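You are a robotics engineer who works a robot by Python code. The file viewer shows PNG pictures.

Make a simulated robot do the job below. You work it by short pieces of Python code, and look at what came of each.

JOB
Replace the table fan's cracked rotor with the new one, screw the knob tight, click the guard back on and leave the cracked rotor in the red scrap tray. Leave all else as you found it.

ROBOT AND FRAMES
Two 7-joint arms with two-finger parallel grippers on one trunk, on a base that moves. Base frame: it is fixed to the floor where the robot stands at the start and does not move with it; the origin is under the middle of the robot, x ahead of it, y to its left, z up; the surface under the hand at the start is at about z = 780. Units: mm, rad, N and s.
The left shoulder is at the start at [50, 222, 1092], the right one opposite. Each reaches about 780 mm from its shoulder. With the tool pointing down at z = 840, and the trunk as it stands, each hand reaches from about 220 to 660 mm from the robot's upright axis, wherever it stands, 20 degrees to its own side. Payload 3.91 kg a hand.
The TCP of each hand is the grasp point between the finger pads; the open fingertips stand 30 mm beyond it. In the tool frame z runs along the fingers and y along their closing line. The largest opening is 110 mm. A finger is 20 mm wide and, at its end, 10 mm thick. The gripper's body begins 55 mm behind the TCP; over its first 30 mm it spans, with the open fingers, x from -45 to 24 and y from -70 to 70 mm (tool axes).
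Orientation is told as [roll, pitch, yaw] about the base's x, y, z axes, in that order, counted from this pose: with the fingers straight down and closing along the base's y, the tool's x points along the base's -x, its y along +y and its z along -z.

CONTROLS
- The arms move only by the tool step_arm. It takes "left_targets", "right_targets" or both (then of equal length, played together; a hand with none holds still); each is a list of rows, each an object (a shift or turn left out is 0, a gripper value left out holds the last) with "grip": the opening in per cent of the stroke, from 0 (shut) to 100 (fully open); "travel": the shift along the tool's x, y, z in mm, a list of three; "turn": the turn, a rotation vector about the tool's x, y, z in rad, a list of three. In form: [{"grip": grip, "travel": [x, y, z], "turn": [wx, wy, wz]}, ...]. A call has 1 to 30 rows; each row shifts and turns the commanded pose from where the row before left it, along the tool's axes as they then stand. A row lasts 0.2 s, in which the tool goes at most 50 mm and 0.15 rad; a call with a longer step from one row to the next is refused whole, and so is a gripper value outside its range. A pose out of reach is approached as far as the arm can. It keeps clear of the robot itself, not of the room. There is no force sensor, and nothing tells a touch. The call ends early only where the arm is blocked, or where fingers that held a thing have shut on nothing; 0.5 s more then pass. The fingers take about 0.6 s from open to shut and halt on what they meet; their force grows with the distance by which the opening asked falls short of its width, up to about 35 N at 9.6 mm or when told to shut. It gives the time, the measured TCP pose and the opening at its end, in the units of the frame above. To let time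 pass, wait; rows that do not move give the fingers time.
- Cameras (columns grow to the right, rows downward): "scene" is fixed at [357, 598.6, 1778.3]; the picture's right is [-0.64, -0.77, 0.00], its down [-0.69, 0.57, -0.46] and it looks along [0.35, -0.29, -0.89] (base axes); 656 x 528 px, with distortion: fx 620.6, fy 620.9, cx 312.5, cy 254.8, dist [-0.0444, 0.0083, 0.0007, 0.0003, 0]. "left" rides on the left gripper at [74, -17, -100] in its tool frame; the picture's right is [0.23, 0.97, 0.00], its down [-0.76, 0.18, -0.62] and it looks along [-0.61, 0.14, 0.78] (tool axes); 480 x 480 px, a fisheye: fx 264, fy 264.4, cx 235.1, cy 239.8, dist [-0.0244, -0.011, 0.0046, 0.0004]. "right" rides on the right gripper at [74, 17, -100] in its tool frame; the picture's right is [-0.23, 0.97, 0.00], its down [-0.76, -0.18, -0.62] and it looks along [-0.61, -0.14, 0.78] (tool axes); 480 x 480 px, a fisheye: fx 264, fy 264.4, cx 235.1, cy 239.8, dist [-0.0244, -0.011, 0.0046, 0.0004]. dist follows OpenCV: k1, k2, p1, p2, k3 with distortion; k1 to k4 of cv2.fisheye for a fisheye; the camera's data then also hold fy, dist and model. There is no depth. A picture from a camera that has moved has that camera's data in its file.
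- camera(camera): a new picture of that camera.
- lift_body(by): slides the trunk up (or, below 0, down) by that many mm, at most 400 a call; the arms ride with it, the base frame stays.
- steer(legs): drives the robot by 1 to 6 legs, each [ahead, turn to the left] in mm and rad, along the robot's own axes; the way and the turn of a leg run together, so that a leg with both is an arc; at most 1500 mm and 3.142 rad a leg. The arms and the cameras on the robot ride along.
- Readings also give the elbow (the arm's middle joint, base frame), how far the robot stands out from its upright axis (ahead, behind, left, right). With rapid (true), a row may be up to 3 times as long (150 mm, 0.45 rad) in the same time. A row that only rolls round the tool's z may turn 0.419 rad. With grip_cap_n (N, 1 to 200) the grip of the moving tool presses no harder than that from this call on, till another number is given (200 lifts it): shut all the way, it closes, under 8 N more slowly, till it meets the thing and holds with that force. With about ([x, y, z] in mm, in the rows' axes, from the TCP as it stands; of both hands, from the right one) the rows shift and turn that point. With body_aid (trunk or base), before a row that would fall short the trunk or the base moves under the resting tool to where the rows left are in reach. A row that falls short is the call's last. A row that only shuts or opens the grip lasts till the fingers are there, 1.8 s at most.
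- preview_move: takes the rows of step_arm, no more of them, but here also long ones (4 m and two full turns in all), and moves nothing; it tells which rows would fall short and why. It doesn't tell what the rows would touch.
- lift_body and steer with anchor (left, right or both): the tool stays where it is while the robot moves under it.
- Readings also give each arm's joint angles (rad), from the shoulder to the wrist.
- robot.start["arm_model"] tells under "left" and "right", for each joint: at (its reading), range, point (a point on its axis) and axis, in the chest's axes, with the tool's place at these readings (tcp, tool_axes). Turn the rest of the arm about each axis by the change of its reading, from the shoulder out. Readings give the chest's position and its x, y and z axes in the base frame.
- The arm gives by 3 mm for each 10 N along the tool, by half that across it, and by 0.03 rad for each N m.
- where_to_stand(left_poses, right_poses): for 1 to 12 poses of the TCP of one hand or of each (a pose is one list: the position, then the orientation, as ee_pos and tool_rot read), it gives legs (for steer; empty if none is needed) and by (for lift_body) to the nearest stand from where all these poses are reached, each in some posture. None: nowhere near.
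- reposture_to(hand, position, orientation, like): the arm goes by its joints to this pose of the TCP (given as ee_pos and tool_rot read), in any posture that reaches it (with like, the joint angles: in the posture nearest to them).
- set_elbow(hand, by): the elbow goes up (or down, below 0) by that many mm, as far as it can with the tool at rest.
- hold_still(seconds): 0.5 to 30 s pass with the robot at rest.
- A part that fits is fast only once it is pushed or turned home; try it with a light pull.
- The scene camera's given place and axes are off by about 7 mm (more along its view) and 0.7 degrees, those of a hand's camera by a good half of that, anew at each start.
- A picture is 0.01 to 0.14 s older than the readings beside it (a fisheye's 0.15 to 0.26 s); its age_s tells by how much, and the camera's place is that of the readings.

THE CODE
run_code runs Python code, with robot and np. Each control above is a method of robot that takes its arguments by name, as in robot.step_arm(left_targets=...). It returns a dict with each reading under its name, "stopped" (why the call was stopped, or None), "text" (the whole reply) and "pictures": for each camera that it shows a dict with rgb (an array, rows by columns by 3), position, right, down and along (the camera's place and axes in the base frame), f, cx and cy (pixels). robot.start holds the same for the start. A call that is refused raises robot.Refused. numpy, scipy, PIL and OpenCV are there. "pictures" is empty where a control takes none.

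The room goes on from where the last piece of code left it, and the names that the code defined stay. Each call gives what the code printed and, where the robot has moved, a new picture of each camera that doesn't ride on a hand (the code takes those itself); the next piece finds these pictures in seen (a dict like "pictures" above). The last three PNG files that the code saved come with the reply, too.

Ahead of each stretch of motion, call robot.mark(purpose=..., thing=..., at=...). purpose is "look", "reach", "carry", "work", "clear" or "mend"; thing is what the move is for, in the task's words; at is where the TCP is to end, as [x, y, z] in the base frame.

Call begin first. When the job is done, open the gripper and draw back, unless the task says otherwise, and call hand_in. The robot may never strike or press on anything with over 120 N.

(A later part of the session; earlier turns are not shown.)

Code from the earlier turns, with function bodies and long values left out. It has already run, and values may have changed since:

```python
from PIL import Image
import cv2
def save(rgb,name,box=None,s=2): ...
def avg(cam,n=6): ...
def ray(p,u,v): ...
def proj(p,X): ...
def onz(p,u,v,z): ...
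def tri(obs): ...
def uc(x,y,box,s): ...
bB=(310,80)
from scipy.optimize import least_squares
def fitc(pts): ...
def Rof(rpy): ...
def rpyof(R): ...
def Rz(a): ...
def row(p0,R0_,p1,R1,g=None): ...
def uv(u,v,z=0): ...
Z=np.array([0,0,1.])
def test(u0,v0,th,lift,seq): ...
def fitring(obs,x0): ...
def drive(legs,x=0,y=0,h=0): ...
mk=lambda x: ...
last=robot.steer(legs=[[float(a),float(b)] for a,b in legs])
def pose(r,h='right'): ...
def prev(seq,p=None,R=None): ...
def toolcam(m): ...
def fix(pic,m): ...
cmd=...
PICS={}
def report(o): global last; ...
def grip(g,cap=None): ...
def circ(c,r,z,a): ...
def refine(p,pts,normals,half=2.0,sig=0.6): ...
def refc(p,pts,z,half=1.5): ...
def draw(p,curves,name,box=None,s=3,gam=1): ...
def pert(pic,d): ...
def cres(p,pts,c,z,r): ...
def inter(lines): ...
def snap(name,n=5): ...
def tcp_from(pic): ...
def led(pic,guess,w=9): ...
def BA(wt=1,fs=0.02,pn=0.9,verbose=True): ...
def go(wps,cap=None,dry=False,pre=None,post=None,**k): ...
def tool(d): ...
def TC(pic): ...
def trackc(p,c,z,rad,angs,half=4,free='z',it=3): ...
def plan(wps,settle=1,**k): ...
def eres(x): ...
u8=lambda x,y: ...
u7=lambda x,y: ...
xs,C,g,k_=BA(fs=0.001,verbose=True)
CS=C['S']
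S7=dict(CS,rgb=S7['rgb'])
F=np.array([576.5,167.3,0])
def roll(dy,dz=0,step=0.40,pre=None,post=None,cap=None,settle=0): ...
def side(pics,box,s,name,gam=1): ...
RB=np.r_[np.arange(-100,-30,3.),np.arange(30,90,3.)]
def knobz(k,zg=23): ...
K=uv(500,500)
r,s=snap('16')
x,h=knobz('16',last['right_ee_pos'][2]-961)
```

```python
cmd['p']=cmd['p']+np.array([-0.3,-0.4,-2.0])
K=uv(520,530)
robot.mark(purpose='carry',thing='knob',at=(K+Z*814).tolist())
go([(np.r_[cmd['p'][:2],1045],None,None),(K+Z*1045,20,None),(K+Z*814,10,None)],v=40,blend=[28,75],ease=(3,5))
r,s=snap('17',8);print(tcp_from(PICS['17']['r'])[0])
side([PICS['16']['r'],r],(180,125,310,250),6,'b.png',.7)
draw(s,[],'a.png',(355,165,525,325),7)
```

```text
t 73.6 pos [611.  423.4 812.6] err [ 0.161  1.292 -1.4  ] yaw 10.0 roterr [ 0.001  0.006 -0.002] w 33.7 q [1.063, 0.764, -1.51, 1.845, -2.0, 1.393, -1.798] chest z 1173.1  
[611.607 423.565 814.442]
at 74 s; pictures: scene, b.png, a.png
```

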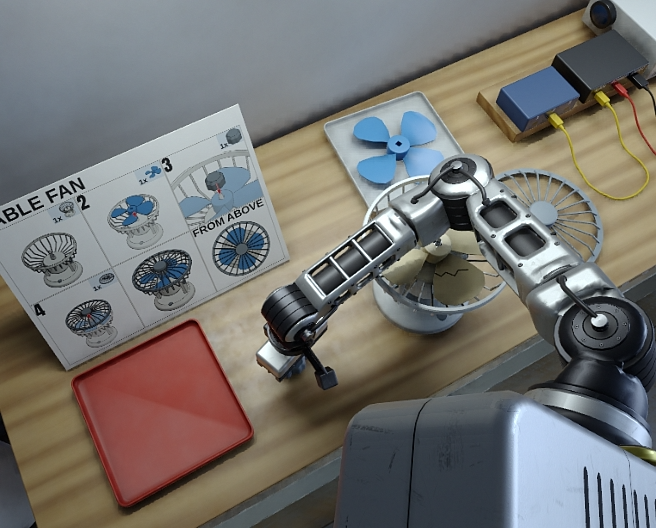

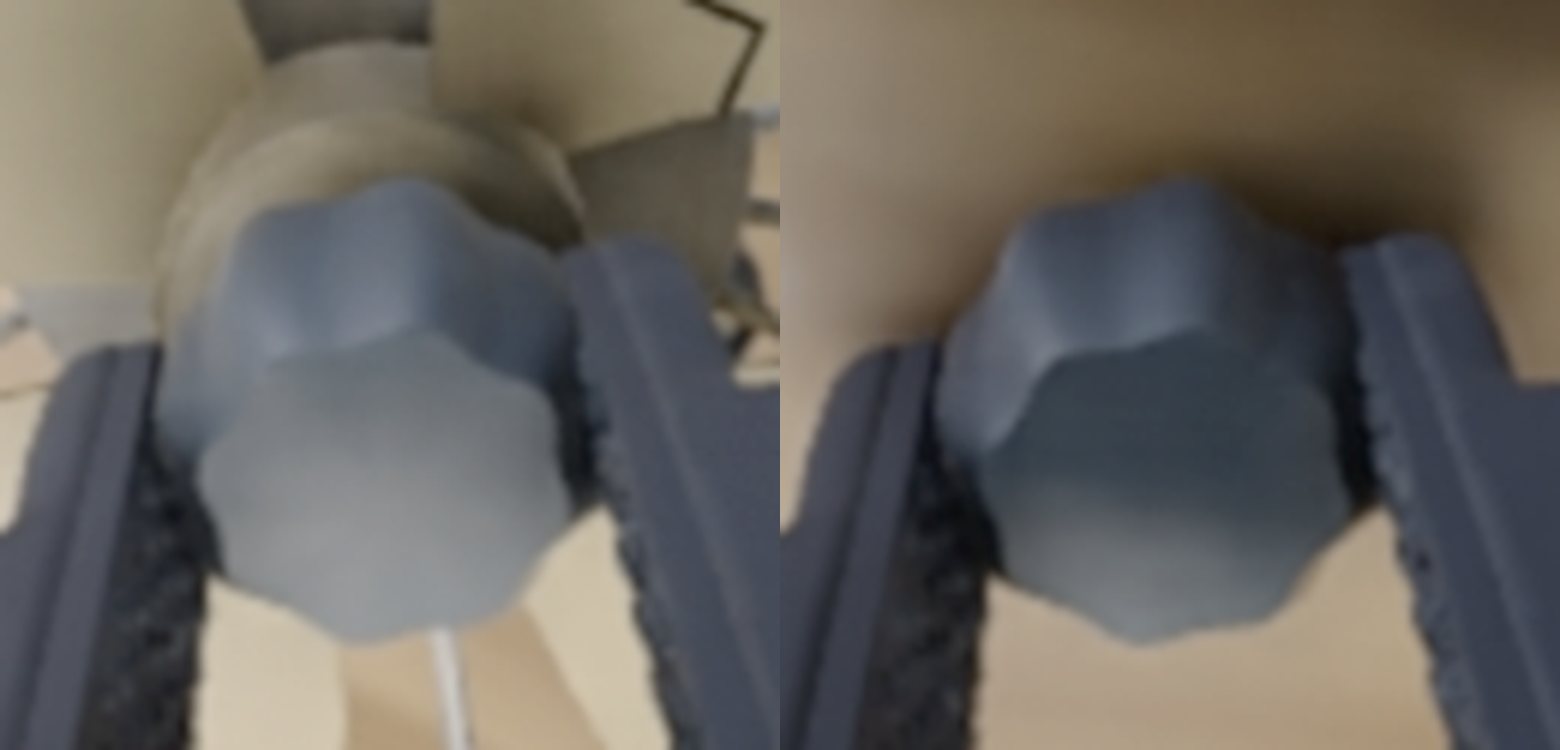

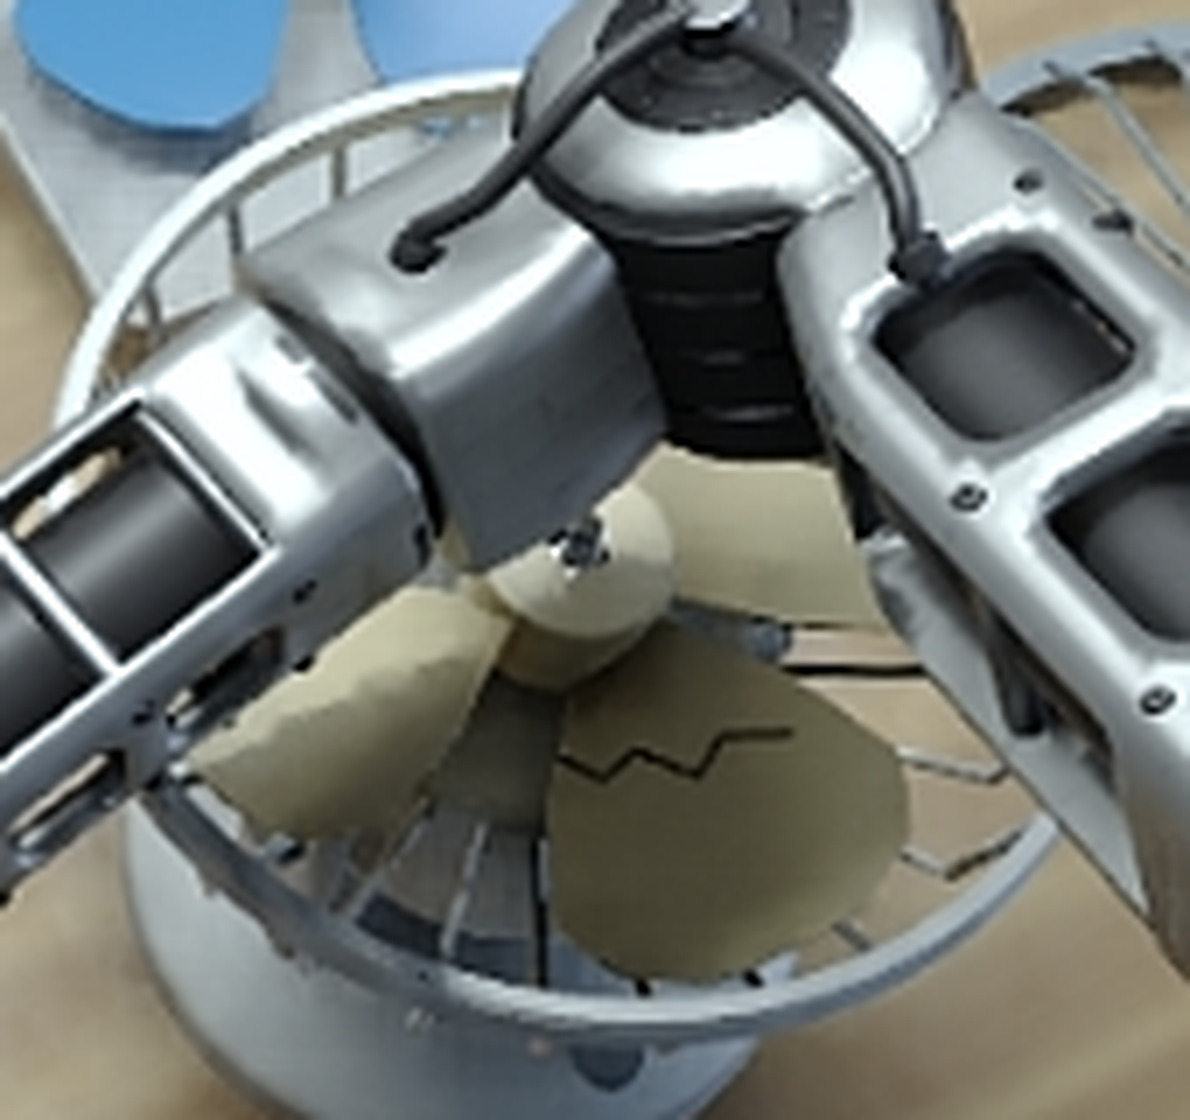

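```python
print(last['right_elbow'])
def oncyl(p,u,v,c,rad):
    o,d=ray(p,u,v);a=d[:2]@d[:2];b=2*d[:2]@(o[:2]-c[:2]);cc=(o[:2]-c[:2])@(o[:2]-c[:2])-rad**2
    t=(-b-np.sqrt(max(b*b-4*a*cc,0)))/2/a;X=o+t*d;return np.array([np.degrees(np.arctan2(X[1]-c[1],X[0]-c[0])),X[2]])
def pol(X,c): return np.array([np.hypot(*(X-c)[:2]),np.degrees(np.arctan2(X[1]-c[1],X[0]-c[0])),X[2]])
def worldcam(k,x):
    Rt=Rof([0,0,np.radians(PICS[k]['cmd']['yaw'])]);p=F+Z*961.5-Rt@x[:3];t=TC(PICS[k]['r'])
    t.update(position=p+Rt@t['position'],right=Rt@t['right'],down=Rt@t['down'],along=Rt@t['along']);return t
W10=worldcam('11',knobz('11')[0]);W9=worldcam('9',knobz('9')[0]);W8=C['R8']
print('old high',oncyl(W10,252.5,145.8,F,22.2),oncyl(S7,*u7(507,621),F,22.2),'low',oncyl(W10,222.8,137.8,F,22.2),oncyl(S7,*u7(562,688),F,22.2))
N=np.array([816.4,-2.5,0])
print('new high',oncyl(CS,*uc(513,443,bB,6),N,22.2),oncyl(C['R3'],*uc(474,556,(340,90),8),N,22.2),'low',oncyl(CS,*uc(558,475,bB,6),N,22.2))
print('new hub',fitc([onz(CS,*uc(x,y,bB,6),807.8) for x,y in [(467,385),(488,342),(533,328),(578,346),(599,388),(580,425),(535,439),(488,423)]]))
print('hole',[pol(onz(CS,*uc(x,y,bB,6),807.8),N) for x,y in [(511,384),(532,363),(554,381),(534,401)]])
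def ortho(p,c,z,half=50,s=8):
    g_=np.arange(-half,half,1/s);X,Y=np.meshgrid(g_,-g_)
    q=proj(p,np.c_[X.ravel()+c[0],Y.ravel()+c[1],np.full(X.size,z)]).astype(np.float32)
    return cv2.remap(p['rgb'],q[:,0].reshape(X.shape),q[:,1].reshape(X.shape),cv2.INTER_CUBIC)
Image.fromarray(np.vstack([np.hstack([ortho(p,F,940,110,2.3) for p in (W10,W8,S7)]),np.hstack([ortho(p,N,799.5,110,2.3) for p in (C['R3'],W8,S7)])])).save('a.png')
draw(W10,[],'b.png',(120,20,400,220),5,.7)
```

```text
[578.7, 139.7, 1063.7]
old high [-173.628  943.28 ] [ 94.181 943.364] low [-129.171  919.212] [136.823 924.39 ]
new high [120.892 803.625] [123.29  804.324] low [165.74  785.062]
new hub (array([816.201,  -2.097]), np.float64(21.729362322495813), np.float64(0.36575727123227436))
hole [array([  7.277,  55.567, 807.8  ]), array([  7.763, -40.305, 807.8  ]), array([   6.744, -124.86 ,  807.8  ]), array([  7.422, 138.273, 807.8  ])]
at 74 s; pictures: a.png, b.png
```

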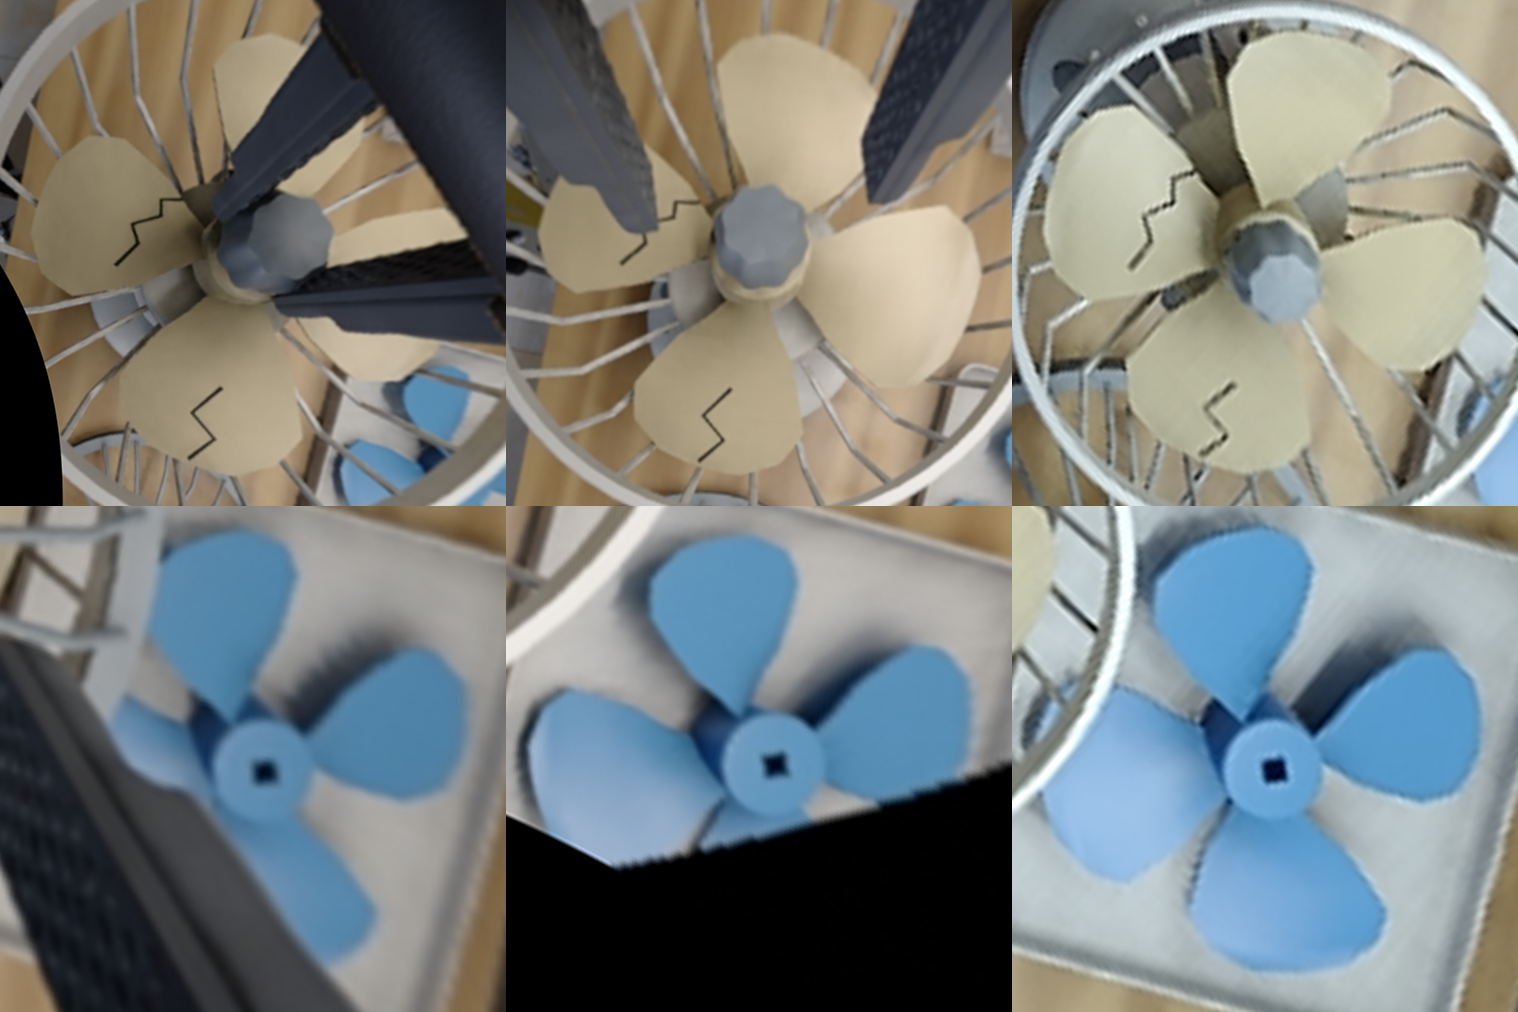

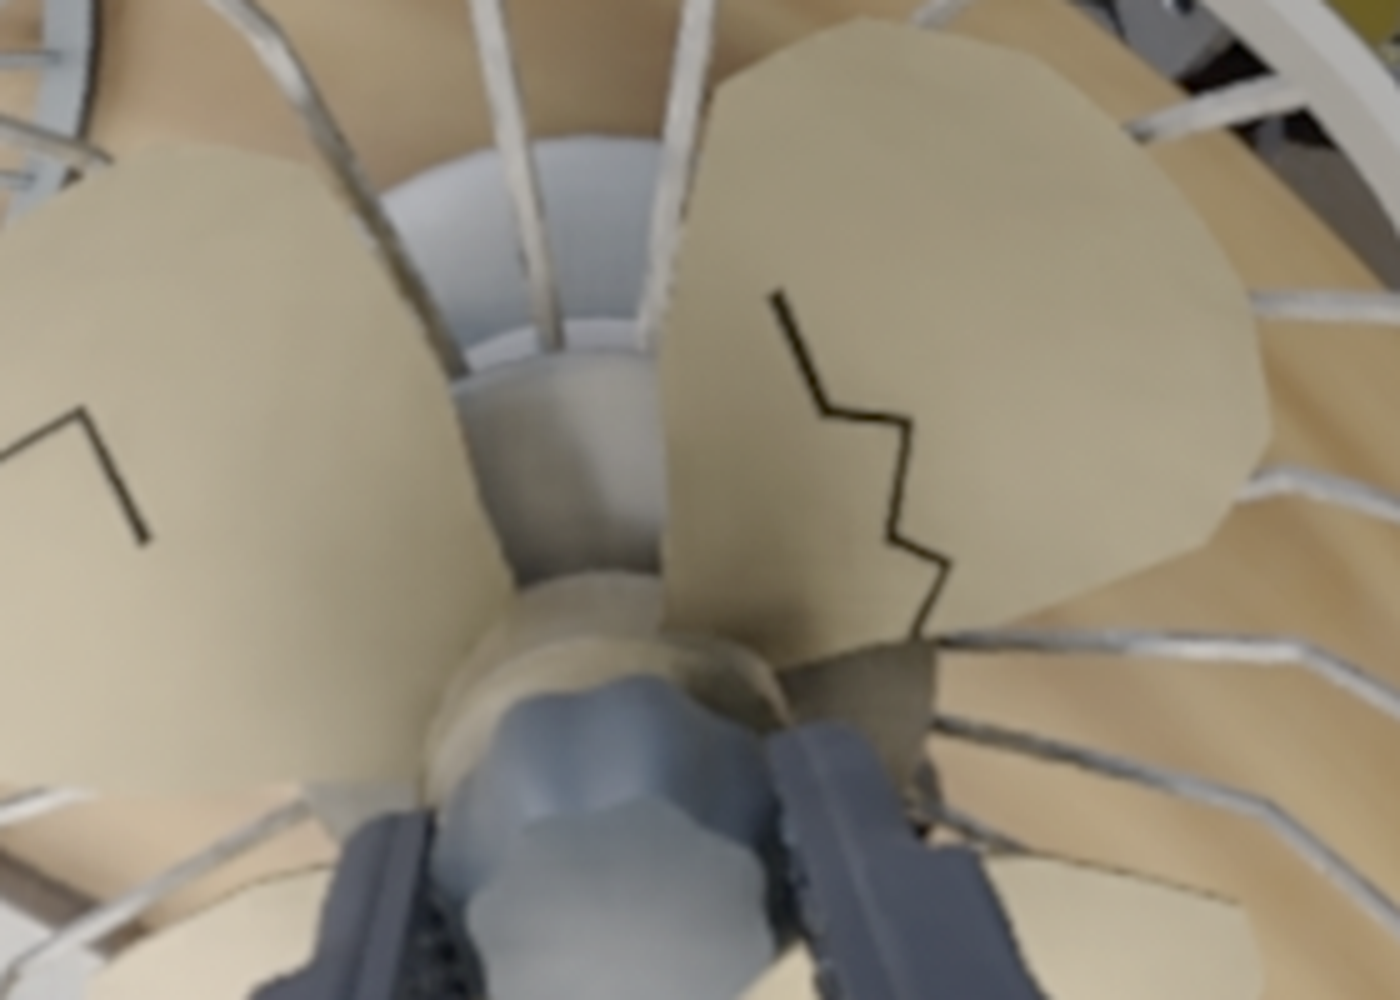

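```python
KNOB_REL=dict(cmd)
robot.mark(purpose='clear',thing='knob',at=(K+Z*814).tolist())
grip(50)
r,s=snap('18');side([PICS['17']['r'],r],(180,125,310,250),5,'c.png',.7)
F=np.array([576.0,166.6,0])
robot.mark(purpose='reach',thing='cracked rotor',at=(F+Z*967).tolist())
go([(K+Z*850,9,None),(K+Z*1040,-15,None),(F+Z*1030,-46,None),(F+Z*1005,-49.5,None)],blend=[15,70,20],ease=(2,4))
r,s=snap('19',8);print(tcp_from(PICS['19']['r'])[0])
x19=trackc(TC(r),(0,0),44,116,RB,5);print(x19)
draw(r,[],'a.png',(20,0,460,340),2.7)
draw(r,[],'b.png',(195,115,295,215),10,.8)
```

```text
t 74.2 pos [611.  423.5 812.8] err [ 0.161  1.392 -1.2  ] yaw 10.0 roterr [-0.006 -0.003 -0.002] w 55.5 q [1.065, 0.763, -1.513, 1.848, -2.009, 1.398, -1.791] chest z 1173.1  
t 77.8 pos [ 573.6  166.3 1004.9] err [-2.4 -0.3 -0.1] yaw -49.5 roterr [-0.007  0.001  0.003] w 55.5 q [1.328, 1.822, -1.26, 2.334, -1.48, 1.587, -1.349] chest z 1170.9  
[ 575.722  166.964 1006.385]
[ -0.71    0.995  45.016 116.     41.      0.106]
at 78 s; pictures: scene, c.png, a.png, b.png
```

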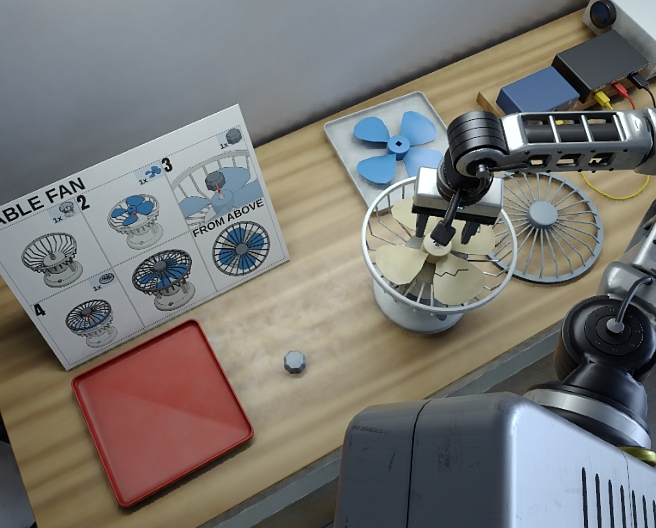

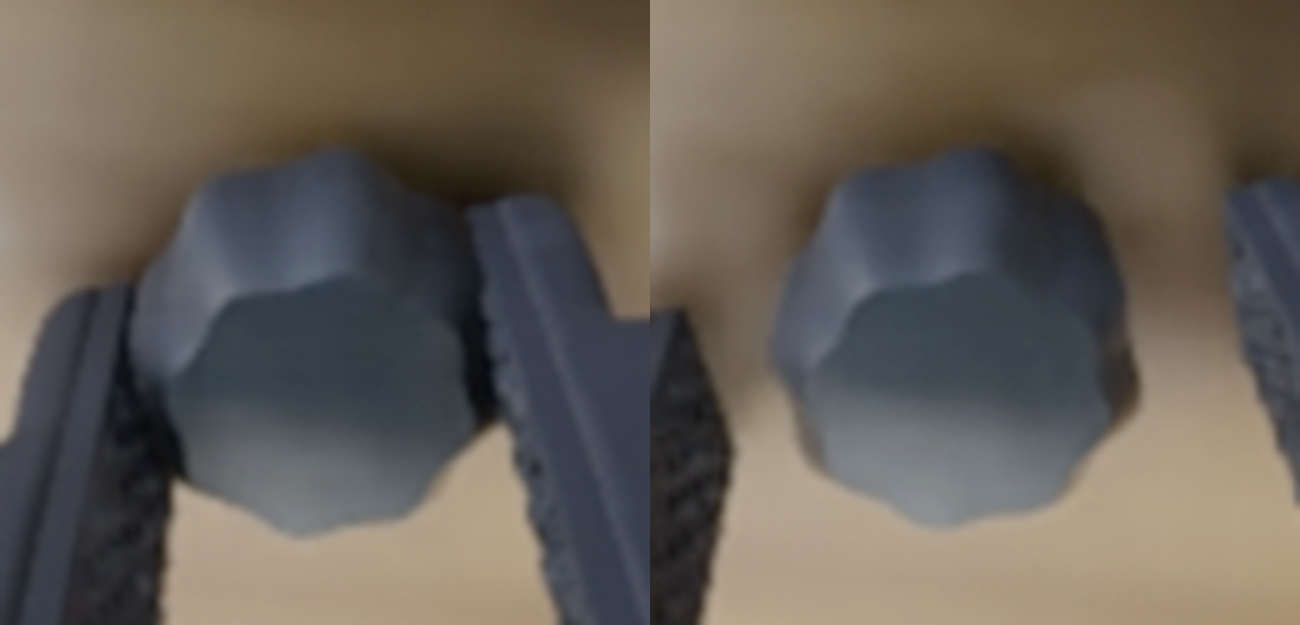

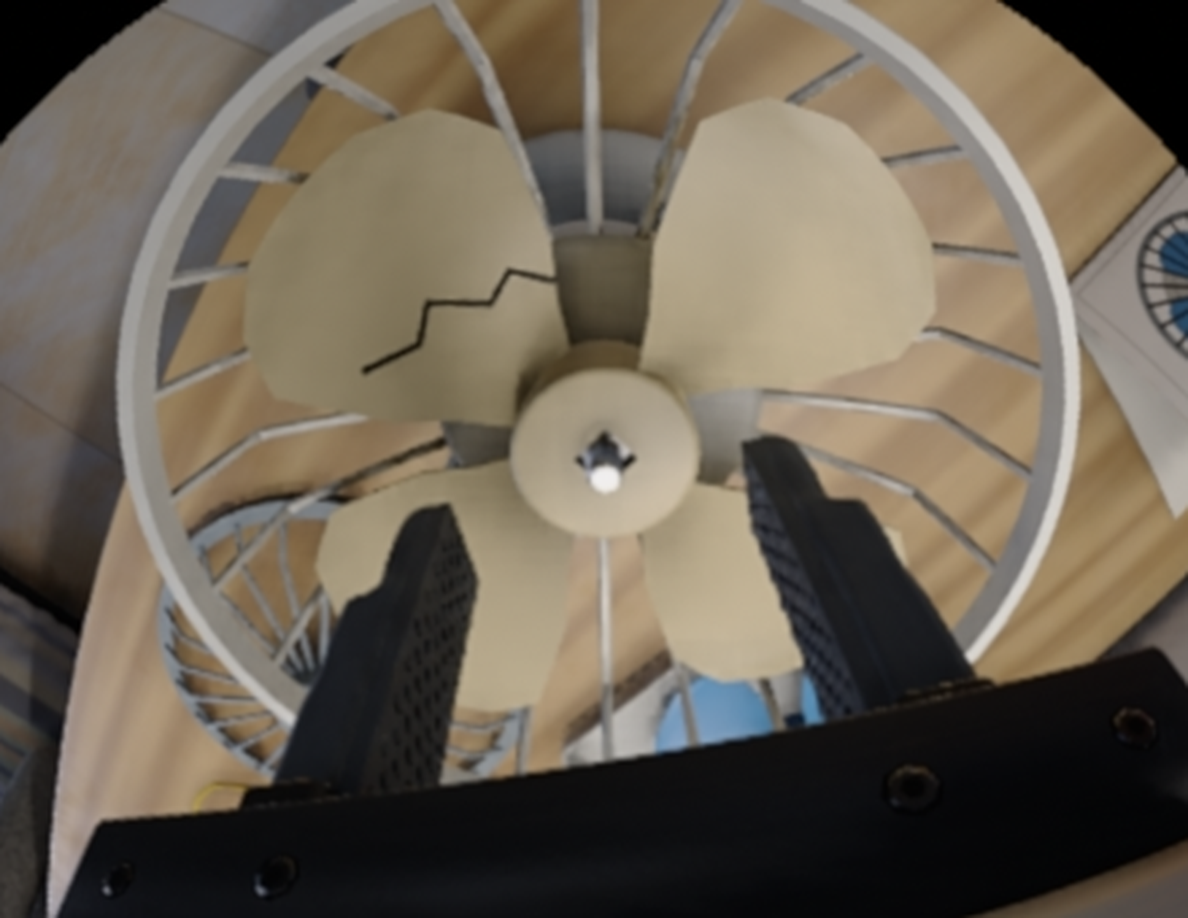

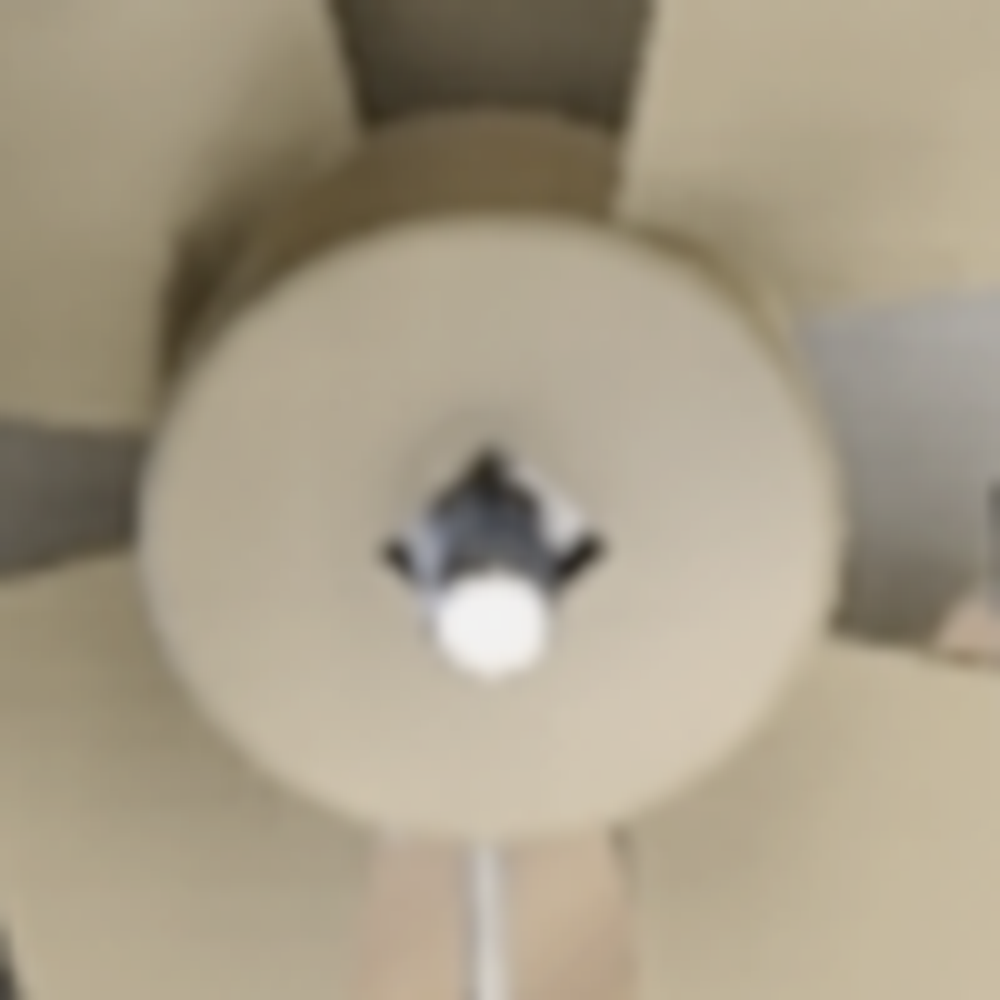

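```python
HA=np.r_[np.arange(-60,60,6.),np.arange(60,300,6.)]
h19=trackc(TC(r),x19,58,22,HA,3);print(h19, trackc(TC(r),x19,58,22,HA,3,'r'))
t=TC(r);print('hole',[pol(onz(t,*uc(x,y,(195,115),10),h19[2]),h19[:3]) for x,y in [(380,548),(490,443),(610,545)]],'high root',oncyl(t,*uc(613,218,(195,115),10),h19,22))
print('tip',[onz(t,*uc(492,627,(195,115),10),z) for z in (42,44,46,48)])
d=np.array([-0.7,0.8,h19[2]-18.5]);assert 37<d[2]<42
robot.mark(purpose='reach',thing='cracked rotor',at=tool(d).tolist())
go([(tool(d),None,None)],v=15,ease=(1,2))
r,s=snap('20',8);x20=trackc(TC(r),(0,0),5.5,116,np.r_[np.arange(-90,-40,3.),np.arange(40,80,3.)],4);h20=trackc(TC(r),(0,0),18.5,22,np.r_[np.arange(-50,50,5.),np.arange(130,230,5.)],3);print(x20,h20)
draw(r,[],'a.png',(20,0,460,340),2.7)
```

```text
[-2.8    0.521 64.697 22.    60.     0.288] [ 0.007  0.967 58.    21.061 60.     0.288]
hole [array([  6.998, -79.119,  64.697]), array([ 7.019, 12.744, 64.697]), array([  7.723, 102.943,  64.697])] high root [33.461 69.892]
tip [array([ 1.751,  1.085, 42.   ]), array([ 0.838,  0.938, 44.   ]), array([-0.074,  0.791, 46.   ]), array([-0.986,  0.644, 48.   ])]
Traceback (most recent call last):
  File "code44", line 6, in <module>
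    d=np.array([-0.7,0.8,h19[2]-18.5]);assert 37<d[2]<42
                                              ^^^^^^^^^^
AssertionError
at 78 s; pictures: none, as the robot has not moved
```

```python
d=np.array([-0.5,0.9,40.5])
robot.mark(purpose='reach',thing='cracked rotor',at=tool(d).tolist())
go([(tool(d),None,None)],v=15,ease=(1,2))
RC=np.r_[np.arange(-90,-40,3.),np.arange(40,80,3.)];HB=np.r_[np.arange(-50,50,5.),np.arange(135,230,5.)]
r,s=snap('20',8);x20=trackc(TC(r),(0,0),4.5,116,RC,4);h20=trackc(TC(r),(0,0),18.5,21.2,HB,3);print(x20,h20)
draw(r,[],'a.png',(20,0,460,340),2.7)
```

```text
t 79.1 pos [576.2 167.3 966. ] err [-0.809  0.496  1.5  ] yaw -49.5 roterr [-0.006  0.     0.003] w 55.5 q [1.25, 1.813, -1.353, 2.332, -1.583, 1.454, -1.342] chest z 1170.9  
[ -0.564  -0.217   6.522 116.     29.      0.101] [-0.121  0.13  20.429 21.2   39.     0.204]
at 79 s; pictures: scene, a.png
```

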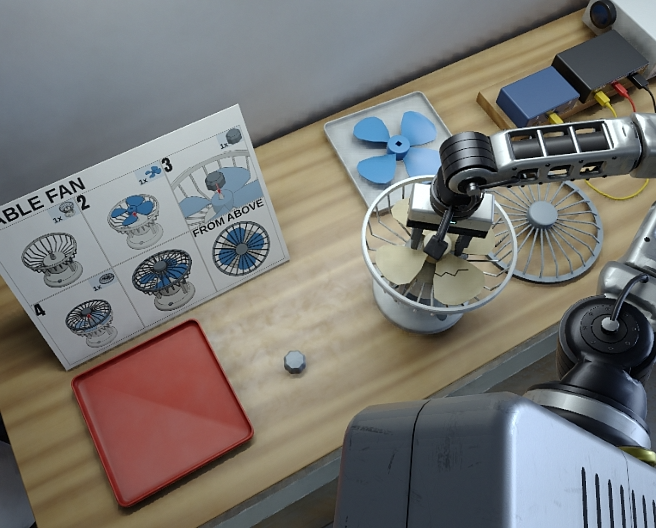

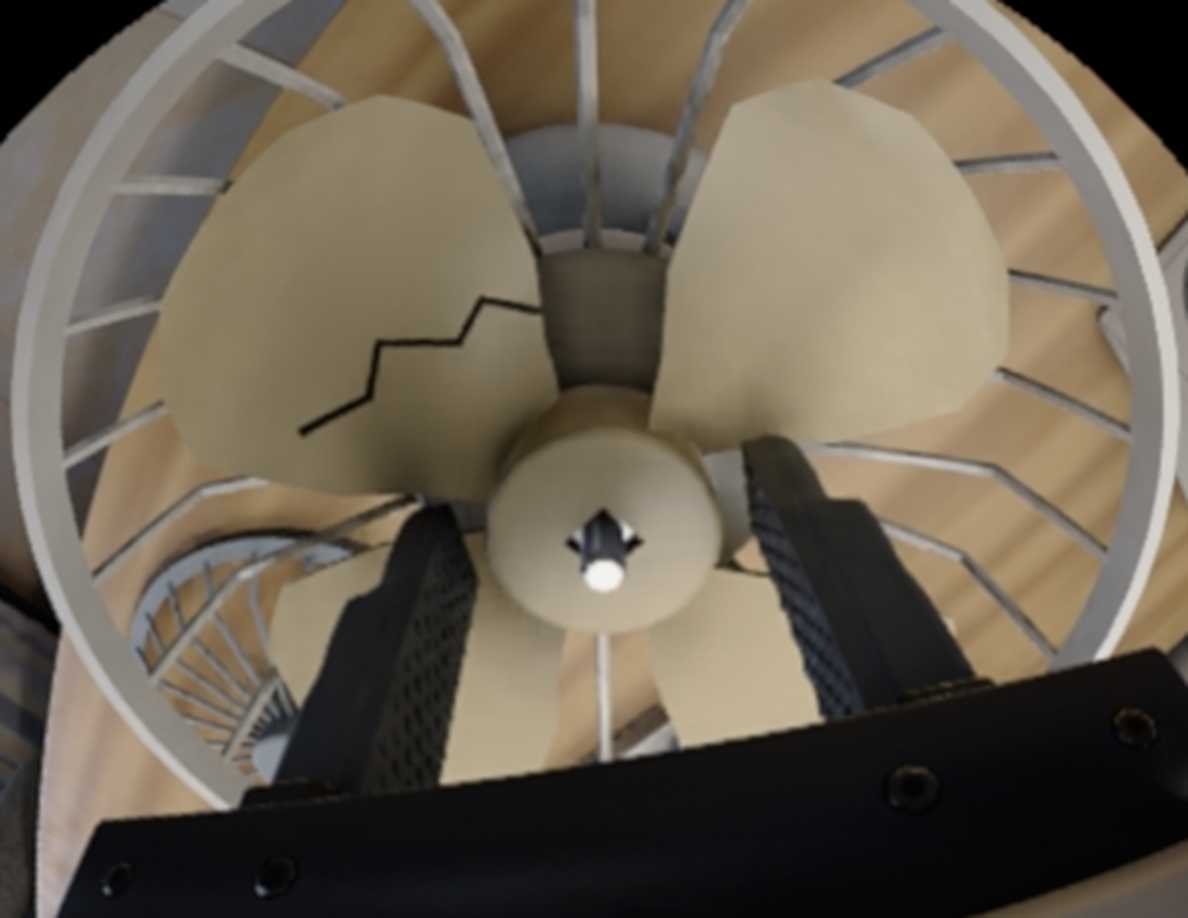

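```python
grip(0)
r,s=snap('21',8);x21=trackc(TC(r),(0,0),5.5,116,RC,4);h21=trackc(TC(r),(0,0),19.5,21.2,HB,3);print(x21,h21,tcp_from(PICS['21']['r'])[0])
SEAT=dict(cmd)
draw(r,[],'a.png',(20,0,460,340),2.7)
if 37<last['right_grip_width']<44:
    robot.mark(purpose='work',thing='cracked rotor',at=(cmd['p']+Z*20).tolist())
    go([(cmd['p']+Z*20,None,None)],v=6,ease=(1.5,1))
    r,s=snap('22',8);x22=trackc(TC(r),(0,0),24,116,RB,5);h22=trackc(TC(r),(0,0),19.5,21.2,HB,3);print(x22,h22)
    draw(r,[],'b.png',(20,0,460,340),2.7)
```

```text
t 80.1 pos [575.9 167.2 966. ] err [-1.109  0.396  1.5  ] yaw -49.5 roterr [-0.006  0.     0.003] w 42.5 q [1.25, 1.813, -1.353, 2.332, -1.585, 1.454, -1.342] chest z 1170.9  
[ -0.558  -0.108   5.774 116.     30.      0.109] [-0.023  0.323 19.724 21.2   39.     0.278] [577.953 167.247 966.858]
t 81.4 pos [576.9 166.1 982.9] err [-0.109 -0.704 -1.6  ] yaw -49.5 roterr [-0.005  0.005  0.004] w 42.5 q [1.272, 1.813, -1.3, 2.328, -1.531, 1.518, -1.347] chest z 1170.9  
[ -0.471   0.182  22.492 116.     40.      0.119] [-0.04   0.245 19.699 21.2   39.     0.184]
at 81 s; pictures: scene, a.png, b.png
```

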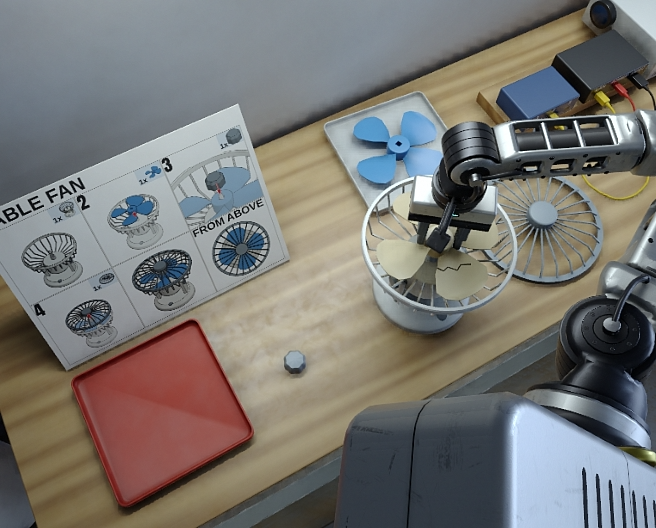

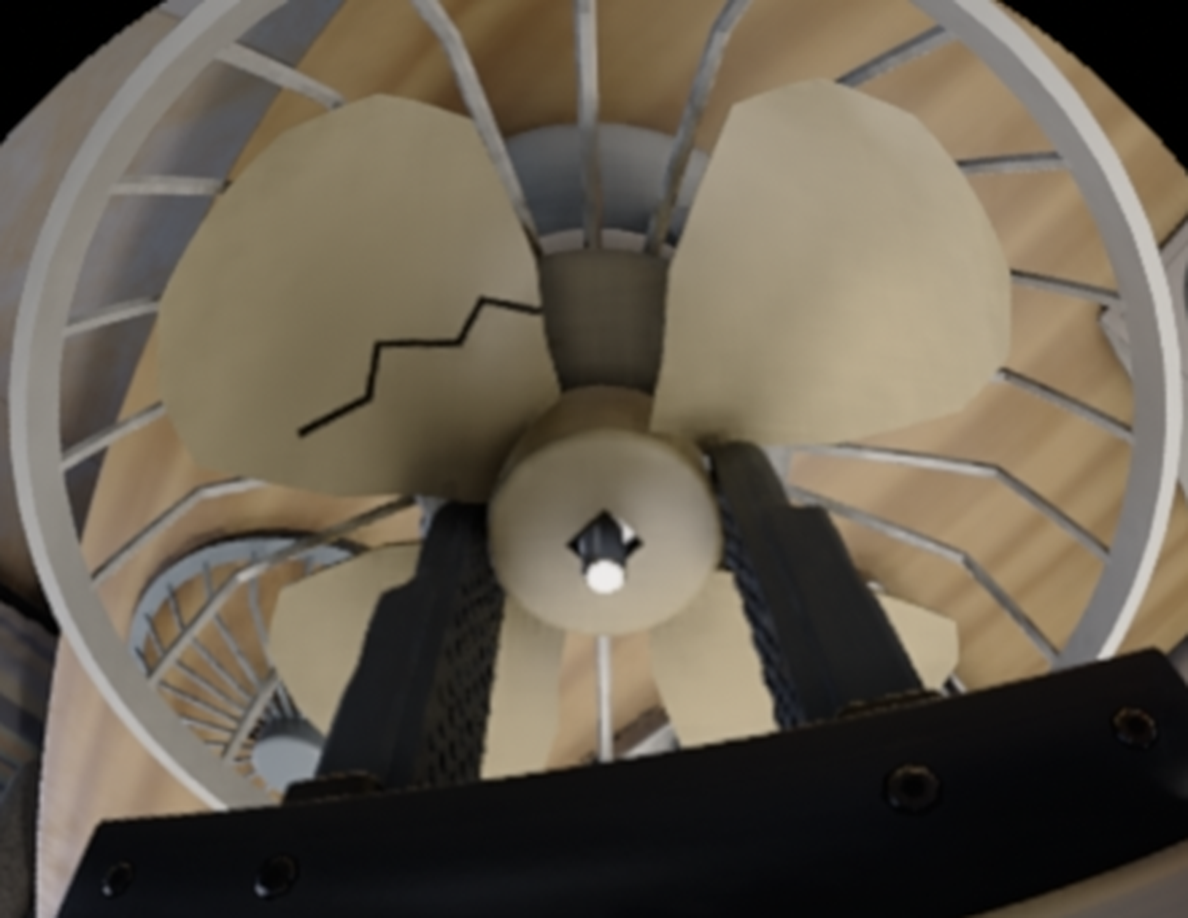

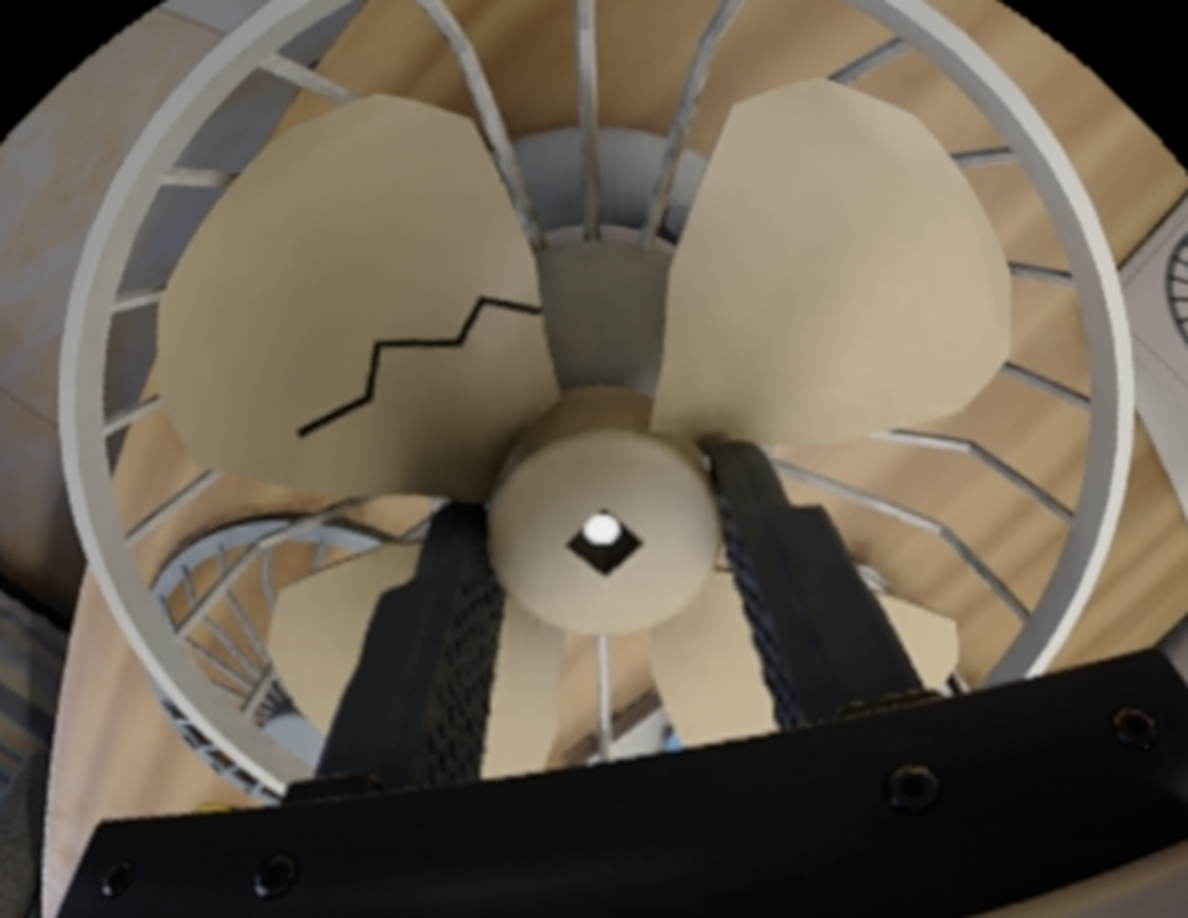

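```python
T1=np.mean([onz(C['R2'],x/2,y/2,790) for x,y in [(476,190),(700,290),(597,466),(398,402)]],0);T2=np.mean([onz(CS,x,y,790) for x,y in [(70,379),(196,318),(255,437),(121,508)]],0);print(T1,T2)
T=(T1+T2)/2;T[2]=0;assert np.linalg.norm(T1-T2)<12
robot.mark(purpose='carry',thing='cracked rotor',at=(T+Z*827).tolist())
go([(np.r_[cmd['p'][:2],1055],None,None),((F+T)/2+Z*1055,-68,None),(T+Z*940,-86,None),(T+Z*826.5,-88,None)],v=42,blend=[32,80,60],ease=(4,5))
r,s=snap('23');print(tcp_from(PICS['23']['r'])[0],last['right_elbow'])
draw(r,[],'a.png',(20,0,460,340),2.7)
draw(s,[],'b.png',(355,165,525,325),7)
```

```text
[687.372 634.853 790.   ] [688.652 634.633 790.   ]
t 86.0 pos [688.5 636.1 827.1] err [0.488 1.357 0.6  ] yaw -88.0 roterr [-0.004  0.001 -0.002] w 42.5 q [1.253, -0.058, -1.52, 0.695, -1.829, 1.375, -0.426] chest z 1171.0  
[688.308 634.909 828.976] [562.6, 385.5, 1080.8]
at 86 s; pictures: scene, a.png, b.png
```

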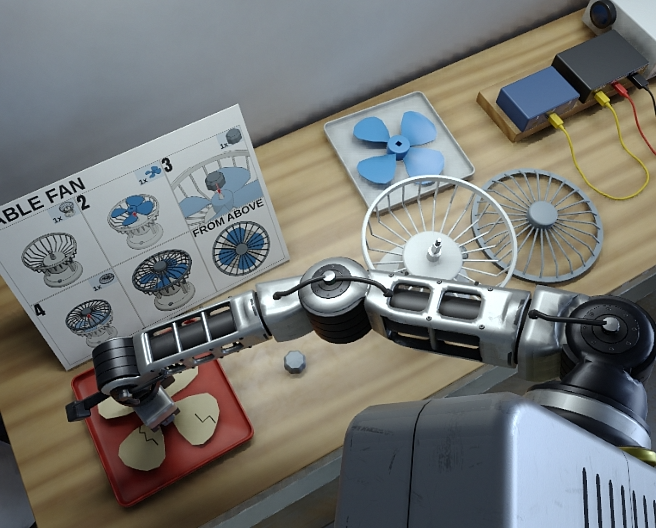

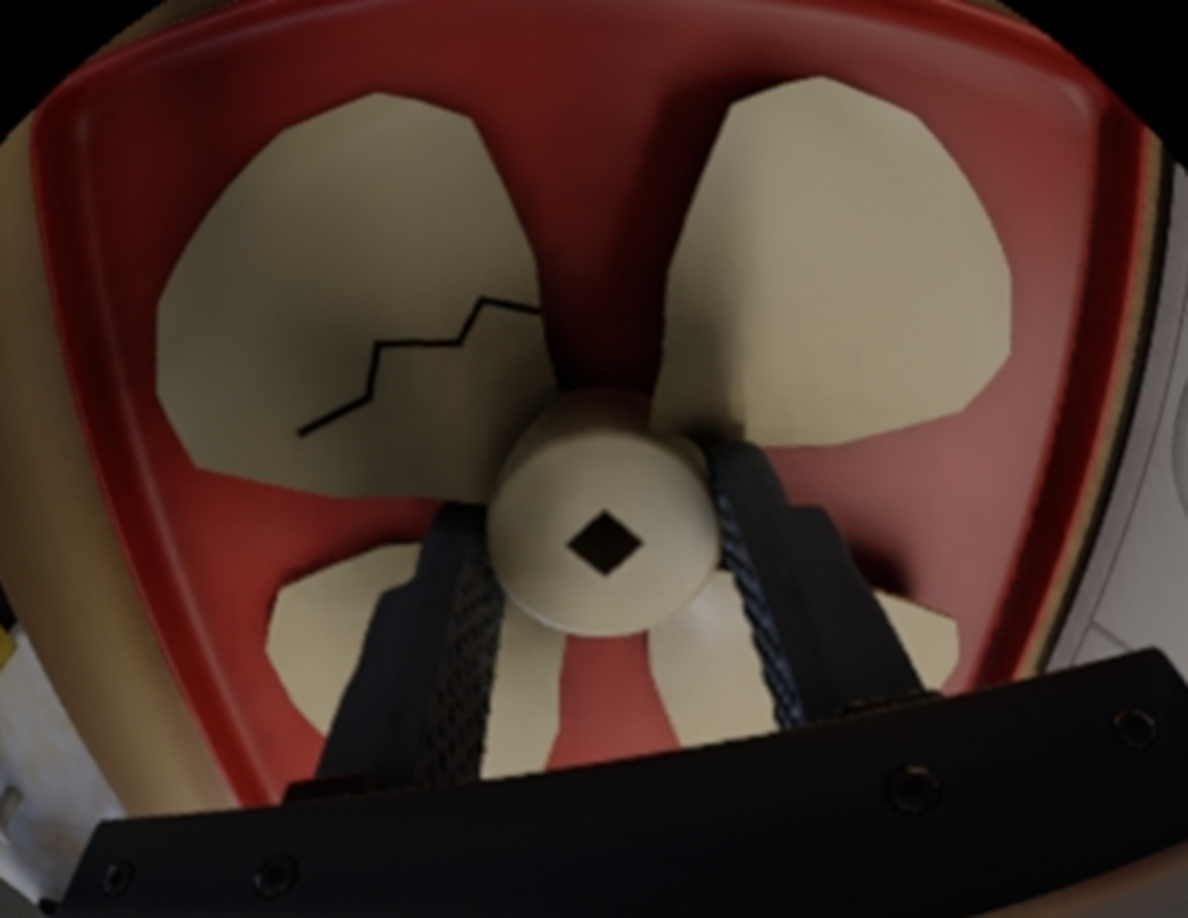

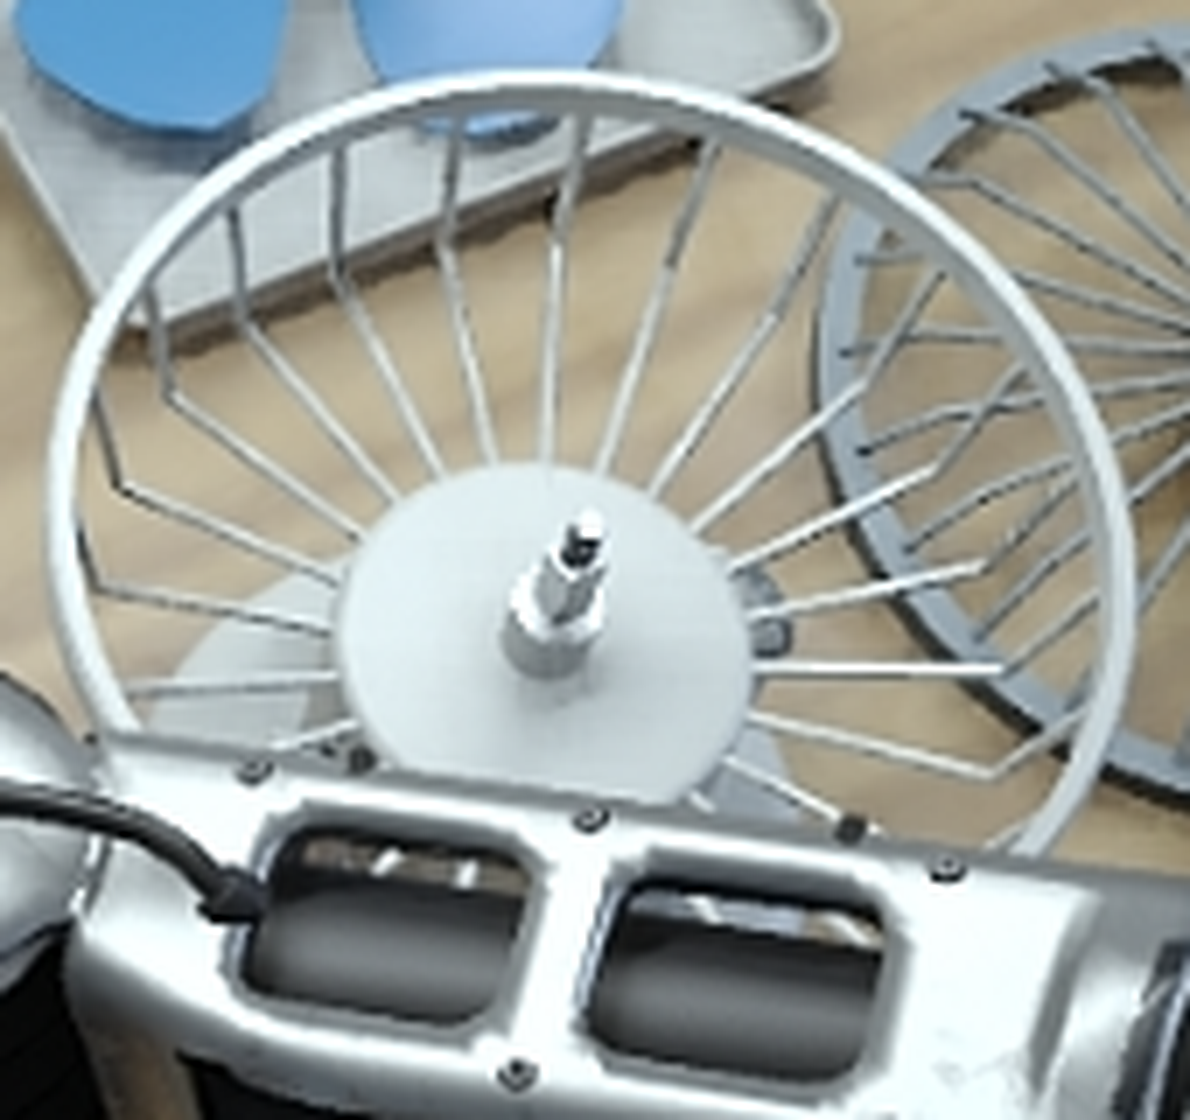

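```python
robot.mark(purpose='clear',thing='cracked rotor',at=(T+Z*827).tolist())
grip(51)
r,s=snap('24');print(trackc(TC(r),(0,0),20.5,21.2,HB,3))
robot.mark(purpose='reach',thing='new rotor',at=(N+Z*827).tolist())
go([(T+Z*900,-89,None),([645,430,1035],-98,None),([715,115,1035],-109,None),(N+Z*920,-115,None),(N+Z*865,-115.5,None)],v=46,blend=[35,90,70,30],ease=(2,4))
r,s=snap('25',8);print(tcp_from(PICS['25']['r'])[0],last['right_elbow'])
h25=trackc(TC(r),(0,0),58,21.2,HA,5);print(h25,trackc(TC(PICS['19']['r']),(0,1),58,21.2,HA,3))
draw(r,[],'a.png',(20,0,460,340),2.7)
draw(r,[],'b.png',(195,115,295,215),10,.8)
```

```text
t 86.6 pos [687.4 635.4 825.6] err [-0.612  0.657 -0.9  ] yaw -88.0 roterr [-0.004  0.003 -0.002] w 56.5 q [1.251, -0.058, -1.52, 0.691, -1.831, 1.374, -0.426] chest z 1170.9  
[-0.251 -0.113 18.159 21.2   39.     0.189]
t 91.3 pos [819.6  -1.6 865.8] err [3.2 0.9 0.8] yaw -115.5 roterr [-0.003  0.001  0.002] w 56.5 q [1.141, 1.147, -1.318, 0.656, -1.567, 1.351, -1.234] chest z 1174.2  
[819.41   -1.87  868.662] [544.2, 47.9, 1121.6]
[-1.873 -2.565 62.934 21.2   59.     0.305] [-0.399  0.909 58.971 21.2   60.     0.283]
at 91 s; pictures: scene, a.png, b.png
```

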